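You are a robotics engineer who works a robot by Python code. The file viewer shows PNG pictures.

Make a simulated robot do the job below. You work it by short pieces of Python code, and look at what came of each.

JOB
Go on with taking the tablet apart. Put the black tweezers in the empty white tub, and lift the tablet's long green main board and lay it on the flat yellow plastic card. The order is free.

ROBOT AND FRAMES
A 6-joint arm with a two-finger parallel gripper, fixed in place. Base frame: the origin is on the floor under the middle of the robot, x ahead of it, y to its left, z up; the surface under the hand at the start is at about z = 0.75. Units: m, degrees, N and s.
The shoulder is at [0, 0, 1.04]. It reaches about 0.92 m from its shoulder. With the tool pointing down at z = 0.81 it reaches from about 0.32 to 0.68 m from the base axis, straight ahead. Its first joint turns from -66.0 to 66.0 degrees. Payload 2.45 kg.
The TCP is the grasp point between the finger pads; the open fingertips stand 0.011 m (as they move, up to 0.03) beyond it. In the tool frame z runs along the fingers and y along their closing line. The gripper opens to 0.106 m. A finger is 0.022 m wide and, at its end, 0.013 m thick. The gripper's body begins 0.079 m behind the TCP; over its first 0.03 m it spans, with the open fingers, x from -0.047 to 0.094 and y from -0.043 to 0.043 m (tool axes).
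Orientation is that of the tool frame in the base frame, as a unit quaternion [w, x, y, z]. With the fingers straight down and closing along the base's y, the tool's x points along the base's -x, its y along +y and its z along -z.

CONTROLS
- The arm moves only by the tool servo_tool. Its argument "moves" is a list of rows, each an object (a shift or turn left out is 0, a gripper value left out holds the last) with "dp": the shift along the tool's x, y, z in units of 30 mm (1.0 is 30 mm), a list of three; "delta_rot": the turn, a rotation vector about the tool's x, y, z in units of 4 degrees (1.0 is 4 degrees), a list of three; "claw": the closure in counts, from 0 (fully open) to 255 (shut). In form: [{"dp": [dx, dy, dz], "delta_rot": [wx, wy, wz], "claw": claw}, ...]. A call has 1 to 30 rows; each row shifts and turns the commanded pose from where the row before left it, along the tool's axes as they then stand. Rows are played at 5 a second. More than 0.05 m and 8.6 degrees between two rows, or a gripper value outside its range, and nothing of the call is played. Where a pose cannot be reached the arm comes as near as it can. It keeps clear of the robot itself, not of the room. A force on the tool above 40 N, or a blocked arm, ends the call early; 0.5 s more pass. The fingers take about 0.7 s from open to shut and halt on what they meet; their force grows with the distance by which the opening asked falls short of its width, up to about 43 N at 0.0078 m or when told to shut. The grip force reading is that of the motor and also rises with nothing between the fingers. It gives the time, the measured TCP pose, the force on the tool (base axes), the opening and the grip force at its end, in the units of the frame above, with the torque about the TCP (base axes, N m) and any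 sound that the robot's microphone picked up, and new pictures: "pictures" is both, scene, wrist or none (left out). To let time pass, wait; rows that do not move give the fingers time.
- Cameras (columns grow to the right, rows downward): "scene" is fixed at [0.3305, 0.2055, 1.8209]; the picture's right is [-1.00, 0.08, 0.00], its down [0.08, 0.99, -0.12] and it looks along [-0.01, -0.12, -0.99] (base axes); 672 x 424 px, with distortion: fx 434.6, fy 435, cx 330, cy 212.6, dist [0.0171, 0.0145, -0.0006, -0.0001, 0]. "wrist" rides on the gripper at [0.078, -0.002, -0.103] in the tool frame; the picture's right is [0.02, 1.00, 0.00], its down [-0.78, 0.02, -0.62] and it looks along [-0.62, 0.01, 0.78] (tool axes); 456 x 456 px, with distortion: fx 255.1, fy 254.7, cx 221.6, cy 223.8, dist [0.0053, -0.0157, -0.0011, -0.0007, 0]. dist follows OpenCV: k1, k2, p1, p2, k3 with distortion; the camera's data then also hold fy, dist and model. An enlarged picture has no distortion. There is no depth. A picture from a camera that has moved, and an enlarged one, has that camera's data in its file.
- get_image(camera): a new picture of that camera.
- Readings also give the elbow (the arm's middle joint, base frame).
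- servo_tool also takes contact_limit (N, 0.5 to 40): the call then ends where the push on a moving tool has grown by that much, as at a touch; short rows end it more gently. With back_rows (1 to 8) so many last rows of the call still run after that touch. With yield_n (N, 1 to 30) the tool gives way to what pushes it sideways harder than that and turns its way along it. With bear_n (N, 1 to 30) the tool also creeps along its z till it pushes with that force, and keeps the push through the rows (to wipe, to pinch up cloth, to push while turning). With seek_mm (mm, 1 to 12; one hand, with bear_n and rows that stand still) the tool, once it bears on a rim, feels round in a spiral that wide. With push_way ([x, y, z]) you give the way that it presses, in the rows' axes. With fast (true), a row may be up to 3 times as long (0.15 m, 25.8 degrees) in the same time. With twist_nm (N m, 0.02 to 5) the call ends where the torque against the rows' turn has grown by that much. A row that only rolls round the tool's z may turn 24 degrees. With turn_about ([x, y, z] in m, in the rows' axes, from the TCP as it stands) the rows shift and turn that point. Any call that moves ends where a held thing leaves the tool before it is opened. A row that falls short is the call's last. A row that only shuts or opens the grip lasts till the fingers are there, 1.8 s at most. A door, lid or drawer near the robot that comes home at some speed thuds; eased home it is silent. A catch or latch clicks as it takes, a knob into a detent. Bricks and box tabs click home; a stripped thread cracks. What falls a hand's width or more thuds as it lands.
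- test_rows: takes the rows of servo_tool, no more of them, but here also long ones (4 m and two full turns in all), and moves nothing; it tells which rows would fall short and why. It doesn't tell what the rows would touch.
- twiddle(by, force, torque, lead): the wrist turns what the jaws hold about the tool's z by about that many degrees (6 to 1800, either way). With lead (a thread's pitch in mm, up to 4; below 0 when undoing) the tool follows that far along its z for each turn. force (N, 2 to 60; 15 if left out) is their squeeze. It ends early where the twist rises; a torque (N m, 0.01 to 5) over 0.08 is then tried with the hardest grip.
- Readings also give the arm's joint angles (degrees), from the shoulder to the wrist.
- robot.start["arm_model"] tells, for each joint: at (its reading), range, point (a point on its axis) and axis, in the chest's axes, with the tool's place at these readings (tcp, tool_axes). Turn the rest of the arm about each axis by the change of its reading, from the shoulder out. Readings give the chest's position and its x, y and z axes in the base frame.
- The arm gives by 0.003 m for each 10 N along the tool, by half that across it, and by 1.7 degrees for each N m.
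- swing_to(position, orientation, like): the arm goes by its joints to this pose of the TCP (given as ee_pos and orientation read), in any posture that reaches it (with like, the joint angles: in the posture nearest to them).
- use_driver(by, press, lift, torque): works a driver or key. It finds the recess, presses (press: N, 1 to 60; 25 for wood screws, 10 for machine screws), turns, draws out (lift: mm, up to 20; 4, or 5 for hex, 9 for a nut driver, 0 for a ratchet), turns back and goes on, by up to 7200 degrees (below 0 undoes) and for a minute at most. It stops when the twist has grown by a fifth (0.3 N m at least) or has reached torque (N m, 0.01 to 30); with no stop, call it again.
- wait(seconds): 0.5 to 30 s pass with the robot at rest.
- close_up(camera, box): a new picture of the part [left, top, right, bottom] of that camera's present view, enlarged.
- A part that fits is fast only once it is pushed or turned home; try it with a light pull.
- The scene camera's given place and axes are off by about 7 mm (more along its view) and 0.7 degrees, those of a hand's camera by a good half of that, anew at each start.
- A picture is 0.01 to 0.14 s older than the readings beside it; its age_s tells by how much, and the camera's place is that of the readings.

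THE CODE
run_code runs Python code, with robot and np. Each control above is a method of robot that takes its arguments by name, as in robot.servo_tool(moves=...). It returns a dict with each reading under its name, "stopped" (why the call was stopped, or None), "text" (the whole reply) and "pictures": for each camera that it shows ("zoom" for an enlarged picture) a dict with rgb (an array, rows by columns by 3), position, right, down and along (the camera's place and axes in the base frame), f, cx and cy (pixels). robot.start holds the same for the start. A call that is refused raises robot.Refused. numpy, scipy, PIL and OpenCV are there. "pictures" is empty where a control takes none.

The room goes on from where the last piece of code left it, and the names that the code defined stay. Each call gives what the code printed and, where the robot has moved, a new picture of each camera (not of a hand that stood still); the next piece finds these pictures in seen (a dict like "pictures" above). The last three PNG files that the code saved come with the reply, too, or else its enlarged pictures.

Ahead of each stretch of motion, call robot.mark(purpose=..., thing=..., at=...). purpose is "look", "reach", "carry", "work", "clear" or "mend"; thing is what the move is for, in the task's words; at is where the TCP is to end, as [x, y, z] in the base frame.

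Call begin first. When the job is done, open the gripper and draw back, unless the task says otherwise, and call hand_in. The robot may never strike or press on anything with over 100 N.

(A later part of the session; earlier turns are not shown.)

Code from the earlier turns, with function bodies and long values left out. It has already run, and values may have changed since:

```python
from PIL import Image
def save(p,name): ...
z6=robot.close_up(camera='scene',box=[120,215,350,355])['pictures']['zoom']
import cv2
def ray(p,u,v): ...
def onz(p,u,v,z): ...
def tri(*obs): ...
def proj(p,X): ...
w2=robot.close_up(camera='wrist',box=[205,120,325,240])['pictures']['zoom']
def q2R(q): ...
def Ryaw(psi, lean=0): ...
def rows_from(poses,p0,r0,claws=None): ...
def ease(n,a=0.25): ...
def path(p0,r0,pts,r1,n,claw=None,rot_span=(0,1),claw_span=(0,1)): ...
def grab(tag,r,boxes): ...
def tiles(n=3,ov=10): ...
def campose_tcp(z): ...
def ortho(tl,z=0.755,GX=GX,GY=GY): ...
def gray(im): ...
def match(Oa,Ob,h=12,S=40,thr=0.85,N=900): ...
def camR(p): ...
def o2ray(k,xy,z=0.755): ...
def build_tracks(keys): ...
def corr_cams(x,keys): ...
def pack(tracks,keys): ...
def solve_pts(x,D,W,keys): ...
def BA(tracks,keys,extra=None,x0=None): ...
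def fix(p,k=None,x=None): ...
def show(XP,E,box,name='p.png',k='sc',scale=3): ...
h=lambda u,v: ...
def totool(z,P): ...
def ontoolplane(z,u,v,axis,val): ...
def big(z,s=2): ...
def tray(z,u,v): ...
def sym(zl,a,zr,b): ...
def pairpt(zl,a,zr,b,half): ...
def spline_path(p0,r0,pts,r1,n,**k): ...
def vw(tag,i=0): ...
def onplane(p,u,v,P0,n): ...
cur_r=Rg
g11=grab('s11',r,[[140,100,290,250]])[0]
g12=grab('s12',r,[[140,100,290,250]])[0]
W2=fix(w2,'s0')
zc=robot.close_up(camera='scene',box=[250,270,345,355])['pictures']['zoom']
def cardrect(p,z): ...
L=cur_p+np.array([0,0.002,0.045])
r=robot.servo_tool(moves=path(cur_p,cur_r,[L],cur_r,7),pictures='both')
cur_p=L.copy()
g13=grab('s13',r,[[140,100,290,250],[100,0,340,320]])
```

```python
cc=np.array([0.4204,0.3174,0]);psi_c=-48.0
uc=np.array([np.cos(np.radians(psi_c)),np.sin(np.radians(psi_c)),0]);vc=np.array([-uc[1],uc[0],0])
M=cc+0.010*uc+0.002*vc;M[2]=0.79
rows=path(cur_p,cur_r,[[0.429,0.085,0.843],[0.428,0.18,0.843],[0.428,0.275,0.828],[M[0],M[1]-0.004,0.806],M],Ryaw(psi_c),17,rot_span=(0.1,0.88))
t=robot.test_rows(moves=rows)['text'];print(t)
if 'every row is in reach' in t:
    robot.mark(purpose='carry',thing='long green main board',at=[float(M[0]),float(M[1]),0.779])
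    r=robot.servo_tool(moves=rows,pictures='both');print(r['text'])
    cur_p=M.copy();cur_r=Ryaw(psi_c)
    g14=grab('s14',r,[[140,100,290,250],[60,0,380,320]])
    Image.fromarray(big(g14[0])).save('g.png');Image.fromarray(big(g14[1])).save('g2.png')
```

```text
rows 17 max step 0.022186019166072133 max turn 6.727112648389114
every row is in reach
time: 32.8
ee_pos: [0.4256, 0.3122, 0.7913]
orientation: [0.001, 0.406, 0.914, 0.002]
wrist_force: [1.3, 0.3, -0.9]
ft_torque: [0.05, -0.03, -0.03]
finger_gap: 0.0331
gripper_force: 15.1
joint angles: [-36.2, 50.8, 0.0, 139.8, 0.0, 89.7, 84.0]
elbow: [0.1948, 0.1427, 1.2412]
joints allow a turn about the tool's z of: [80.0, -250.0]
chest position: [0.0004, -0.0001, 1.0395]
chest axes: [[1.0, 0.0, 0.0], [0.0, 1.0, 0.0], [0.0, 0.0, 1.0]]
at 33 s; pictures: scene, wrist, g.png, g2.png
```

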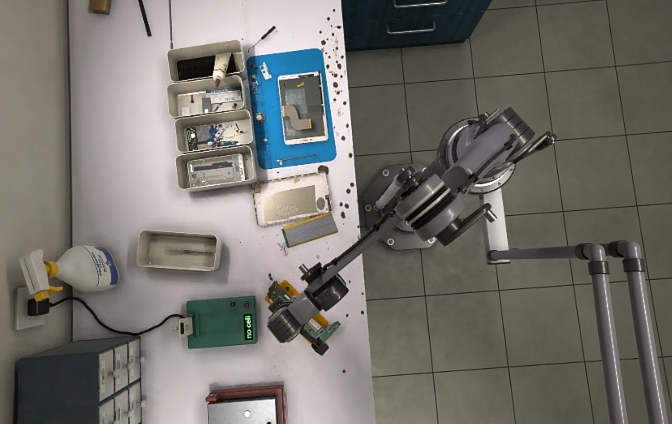

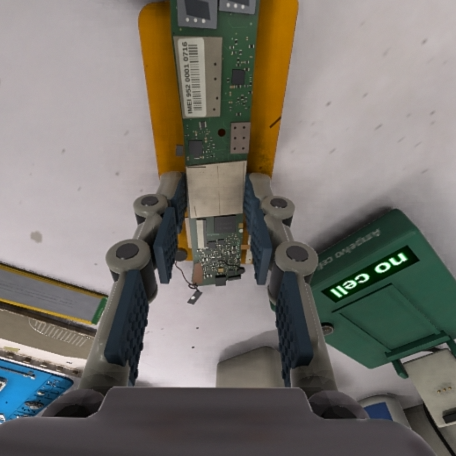

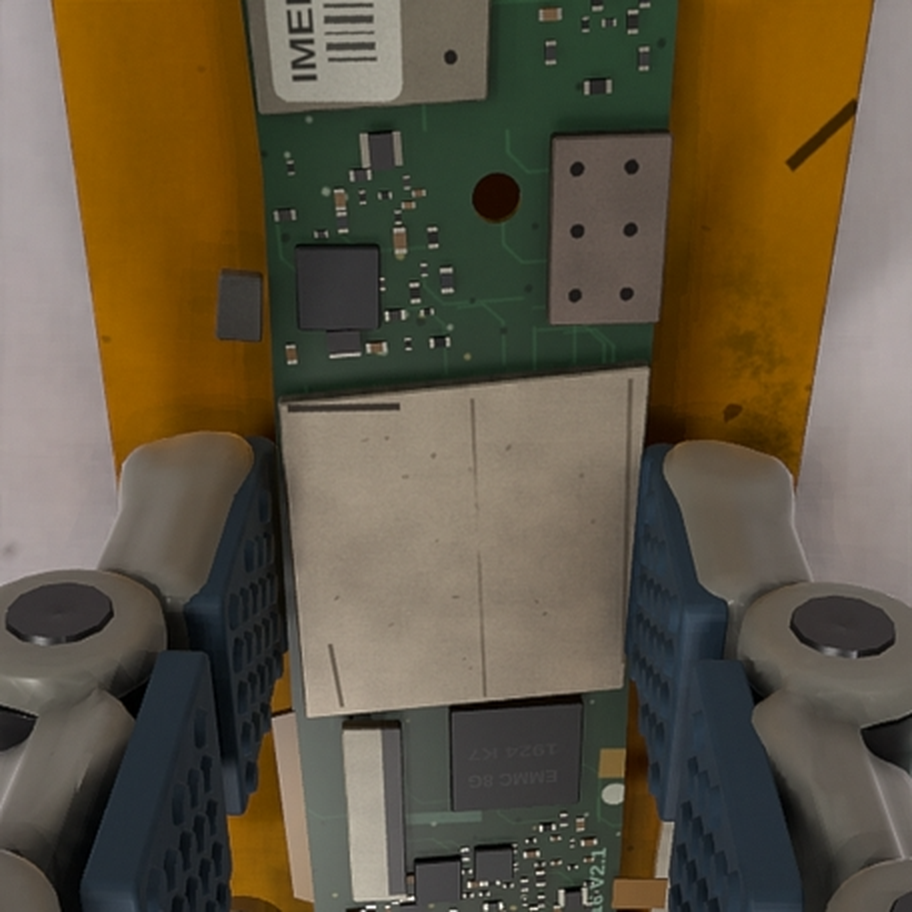

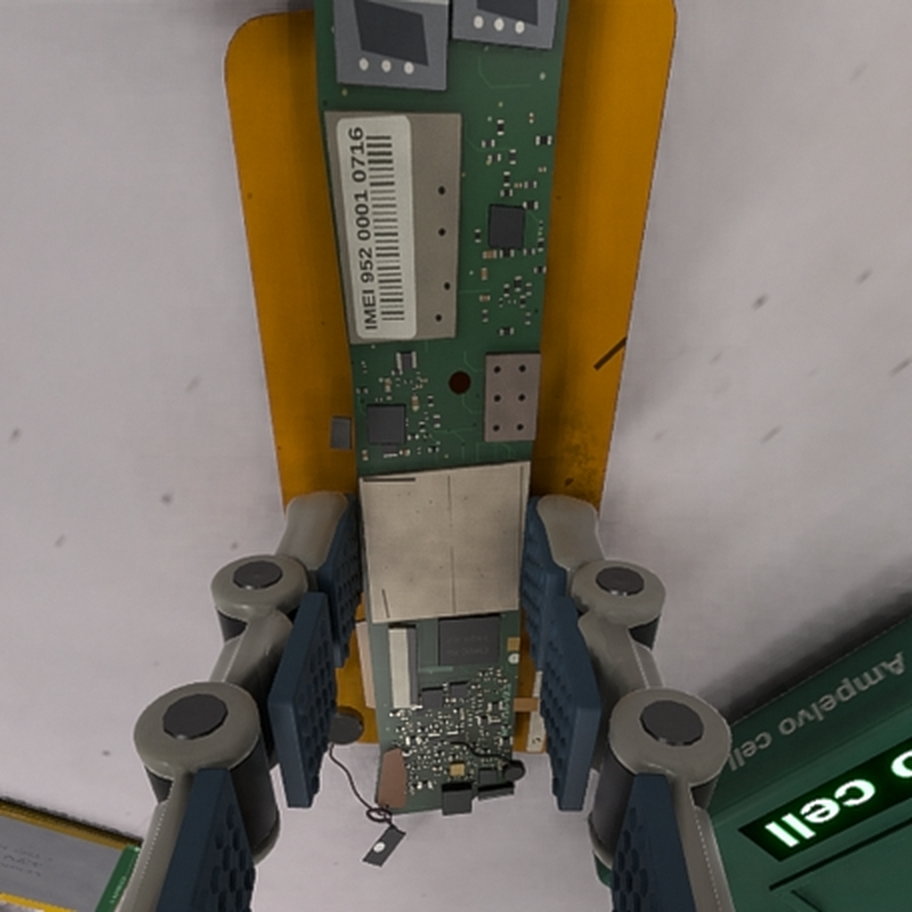

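```python
r=robot.servo_tool(moves=[{'dp':[0,0,0.003/0.03]}]*2+[{'dp':[0,0,0.0012/0.03]} for _ in range(9)],contact_limit=2.0,pictures='wrist')
print(r['text'])
g15=grab('s15',r,[[140,100,290,250]])[0]
Image.fromarray(big(g15)).save('g.png')
```

```text
time: 34.7
ee_pos: [0.4276, 0.3123, 0.7815]
orientation: [0.001, 0.406, 0.914, 0.002]
wrist_force: [0.2, -0.8, 0.8]
ft_torque: [-0.03, -0.03, 0.01]
finger_gap: 0.0331
gripper_force: 14.6
joint angles: [-36.1, 52.2, 0.0, 141.0, 0.0, 89.7, 84.0]
elbow: [0.2014, 0.1453, 1.23]
joints allow a turn about the tool's z of: [80.0, -250.0]
chest position: [0.0004, -0.0001, 1.0395]
chest axes: [[1.0, 0.0, 0.0], [0.0, 1.0, 0.0], [0.0, 0.0, 1.0]]
stopped in row 7: the force on the tool changed by as much as was asked; the commanded pose now lies on the row's line, as far along as the tool got
at 35 s; pictures: scene, wrist, g.png
```

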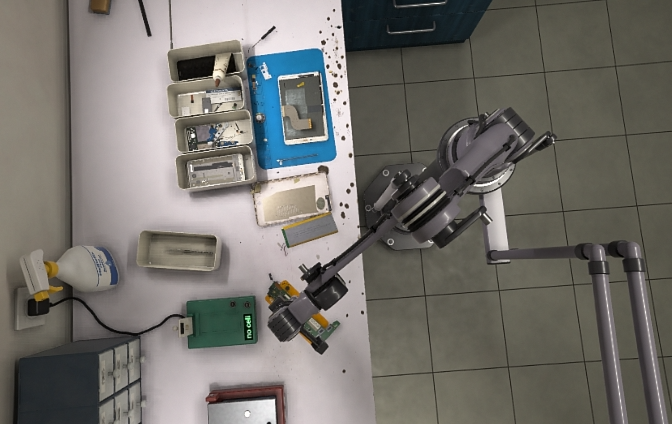

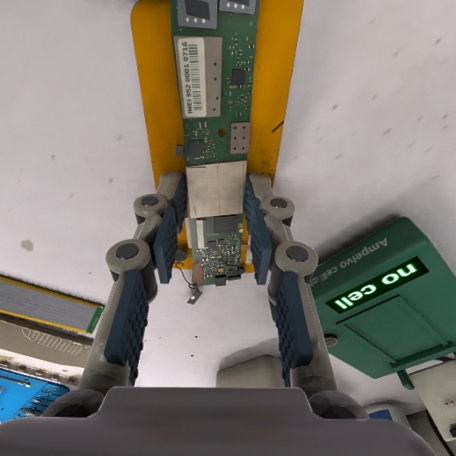

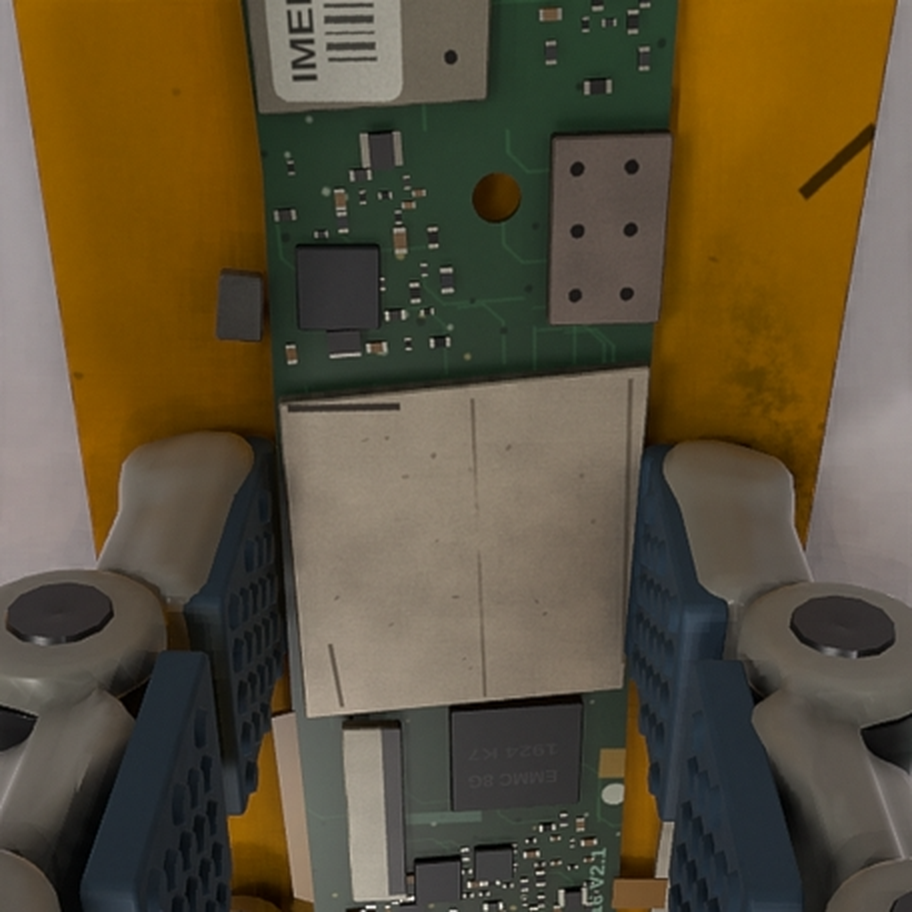

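```python
cur_p=np.array([M[0],M[1],0.781])
K=np.array([0.31,0.235,0.97])
robot.mark(purpose='clear',thing='long green main board',at=[float(x) for x in K])
rows=path(cur_p,cur_r,[[M[0],M[1],0.83],[0.40,0.293,0.895],K],Ryaw(-35),11,claw=(146,0),rot_span=(0.3,1),claw_span=(0.15,0.8))
rows=[{'claw':170},{'claw':158},{'claw':146},{}]+rows
t=robot.test_rows(moves=rows)['text'];print(t)
if 'every row is in reach' in t:
    r=robot.servo_tool(moves=rows[:4],pictures='wrist');print(r['text'])
    save(r['pictures']['wrist'],'rel.png')
    if r['stopped'] is None and r['finger_gap']>0.04:
        r=robot.servo_tool(moves=rows[4:],pictures='both');print(r['text'])
        save(robot.close_up(camera='scene',box=[245,262,355,362])['pictures']['zoom'],'end1.png')
        save(robot.close_up(camera='scene',box=[120,15,370,290])['pictures']['zoom'],'end2.png')
```

```text
rows 11 max step 0.029580332003911816 max turn 2.063169780731665
every row is in reach
time: 36.1
ee_pos: [0.4275, 0.3124, 0.7815]
orientation: [0.001, 0.406, 0.914, 0.002]
wrist_force: [1.0, -0.8, -0.3]
mean force: [0.08, -0.19, 0.17]
ft_torque: [0.02, 0.01, 0.01]
finger_gap: 0.0451
gripper_force: 0.0
joint angles: [-36.1, 52.2, 0.0, 141.0, 0.0, 89.7, 84.0]
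elbow: [0.2014, 0.1453, 1.23]
joints allow a turn about the tool's z of: [80.0, -250.0]
chest position: [0.0004, -0.0001, 1.0395]
chest axes: [[1.0, 0.0, 0.0], [0.0, 1.0, 0.0], [0.0, 0.0, 1.0]]
time: 38.8
ee_pos: [0.3083, 0.2332, 0.9704]
orientation: [0.003, 0.302, 0.953, 0.004]
wrist_force: [-0.6, 0.3, -0.3]
ft_torque: [0.03, 0.02, 0.01]
finger_gap: 0.106
gripper_force: 0.1
joint angles: [-37.3, 7.3, 0.0, 122.1, 0.0, 89.5, 72.5]
elbow: [0.0295, 0.0232, 1.3486]
joints allow a turn about the tool's z of: [100.0, -240.0]
chest position: [0.0004, -0.0001, 1.0395]
chest axes: [[1.0, 0.0, 0.0], [0.0, 1.0, 0.0], [0.0, 0.0, 1.0]]
at 39 s; pictures: scene, wrist, rel.png, end1.png, end2.png
```

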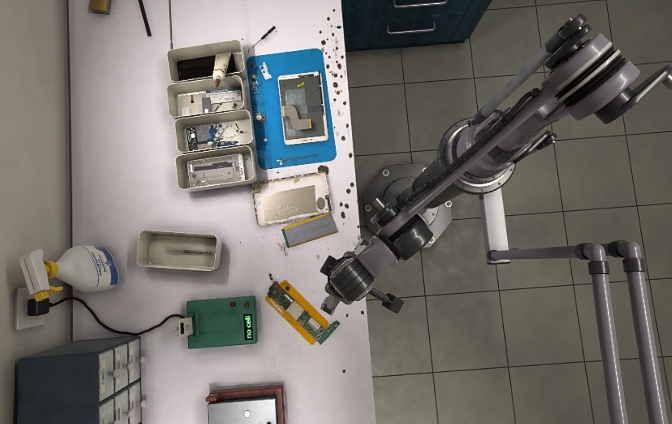

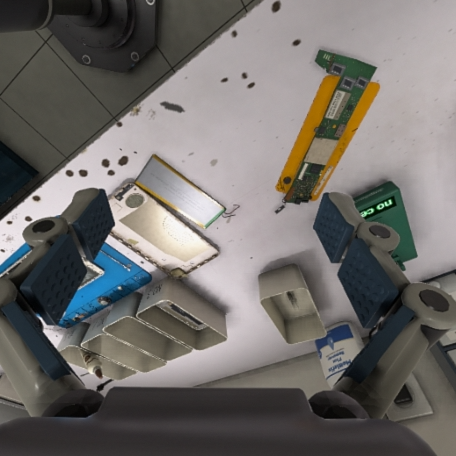

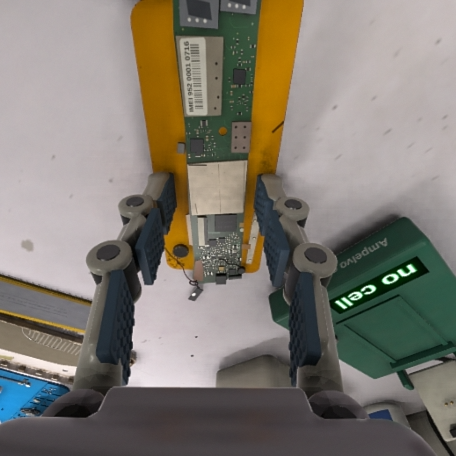

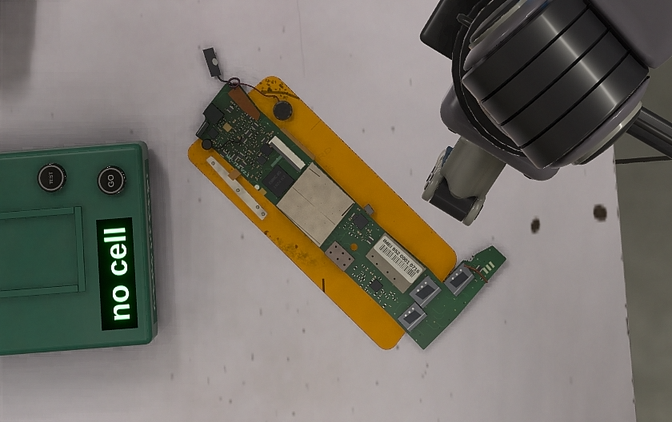

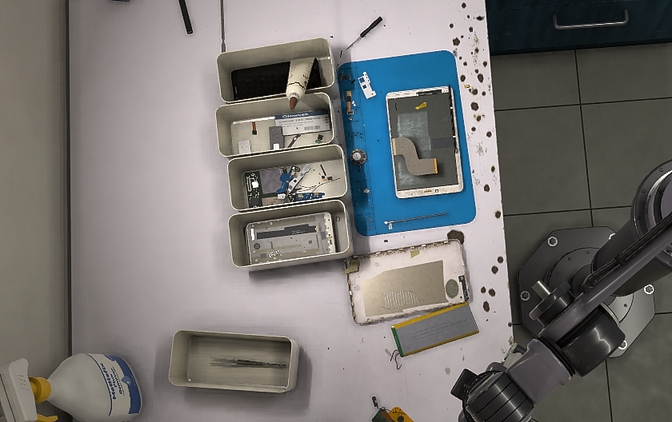

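```python
a=np.asarray(robot.start['pictures']['scene']['rgb']).astype('float32');b=np.asarray(robot.get_image(camera='scene')['pictures']['scene']['rgb']).astype('float32')
b*=np.median(a[:,80:340])/np.median(b[:,80:340])
d=np.clip(np.abs(a-b).max(2)*3,0,255).astype('uint8')[:, :380]
Image.fromarray(d).resize((760,848)).save('diff.png')
print(cardrect(fix(zc),0.7535))
```

```text
((420.3152770996094, 317.296142578125), (68.48126220703125, 161.29881286621094), 42.05806350708008)
at 39 s; pictures: diff.png
```

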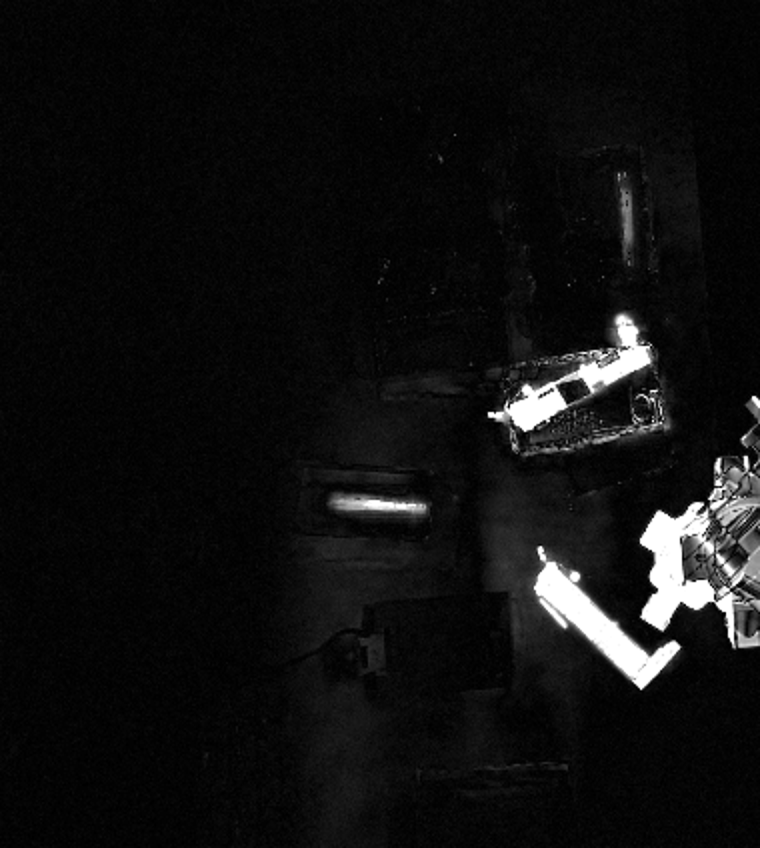

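Request:
hand_in()

```text
Handed in.
```

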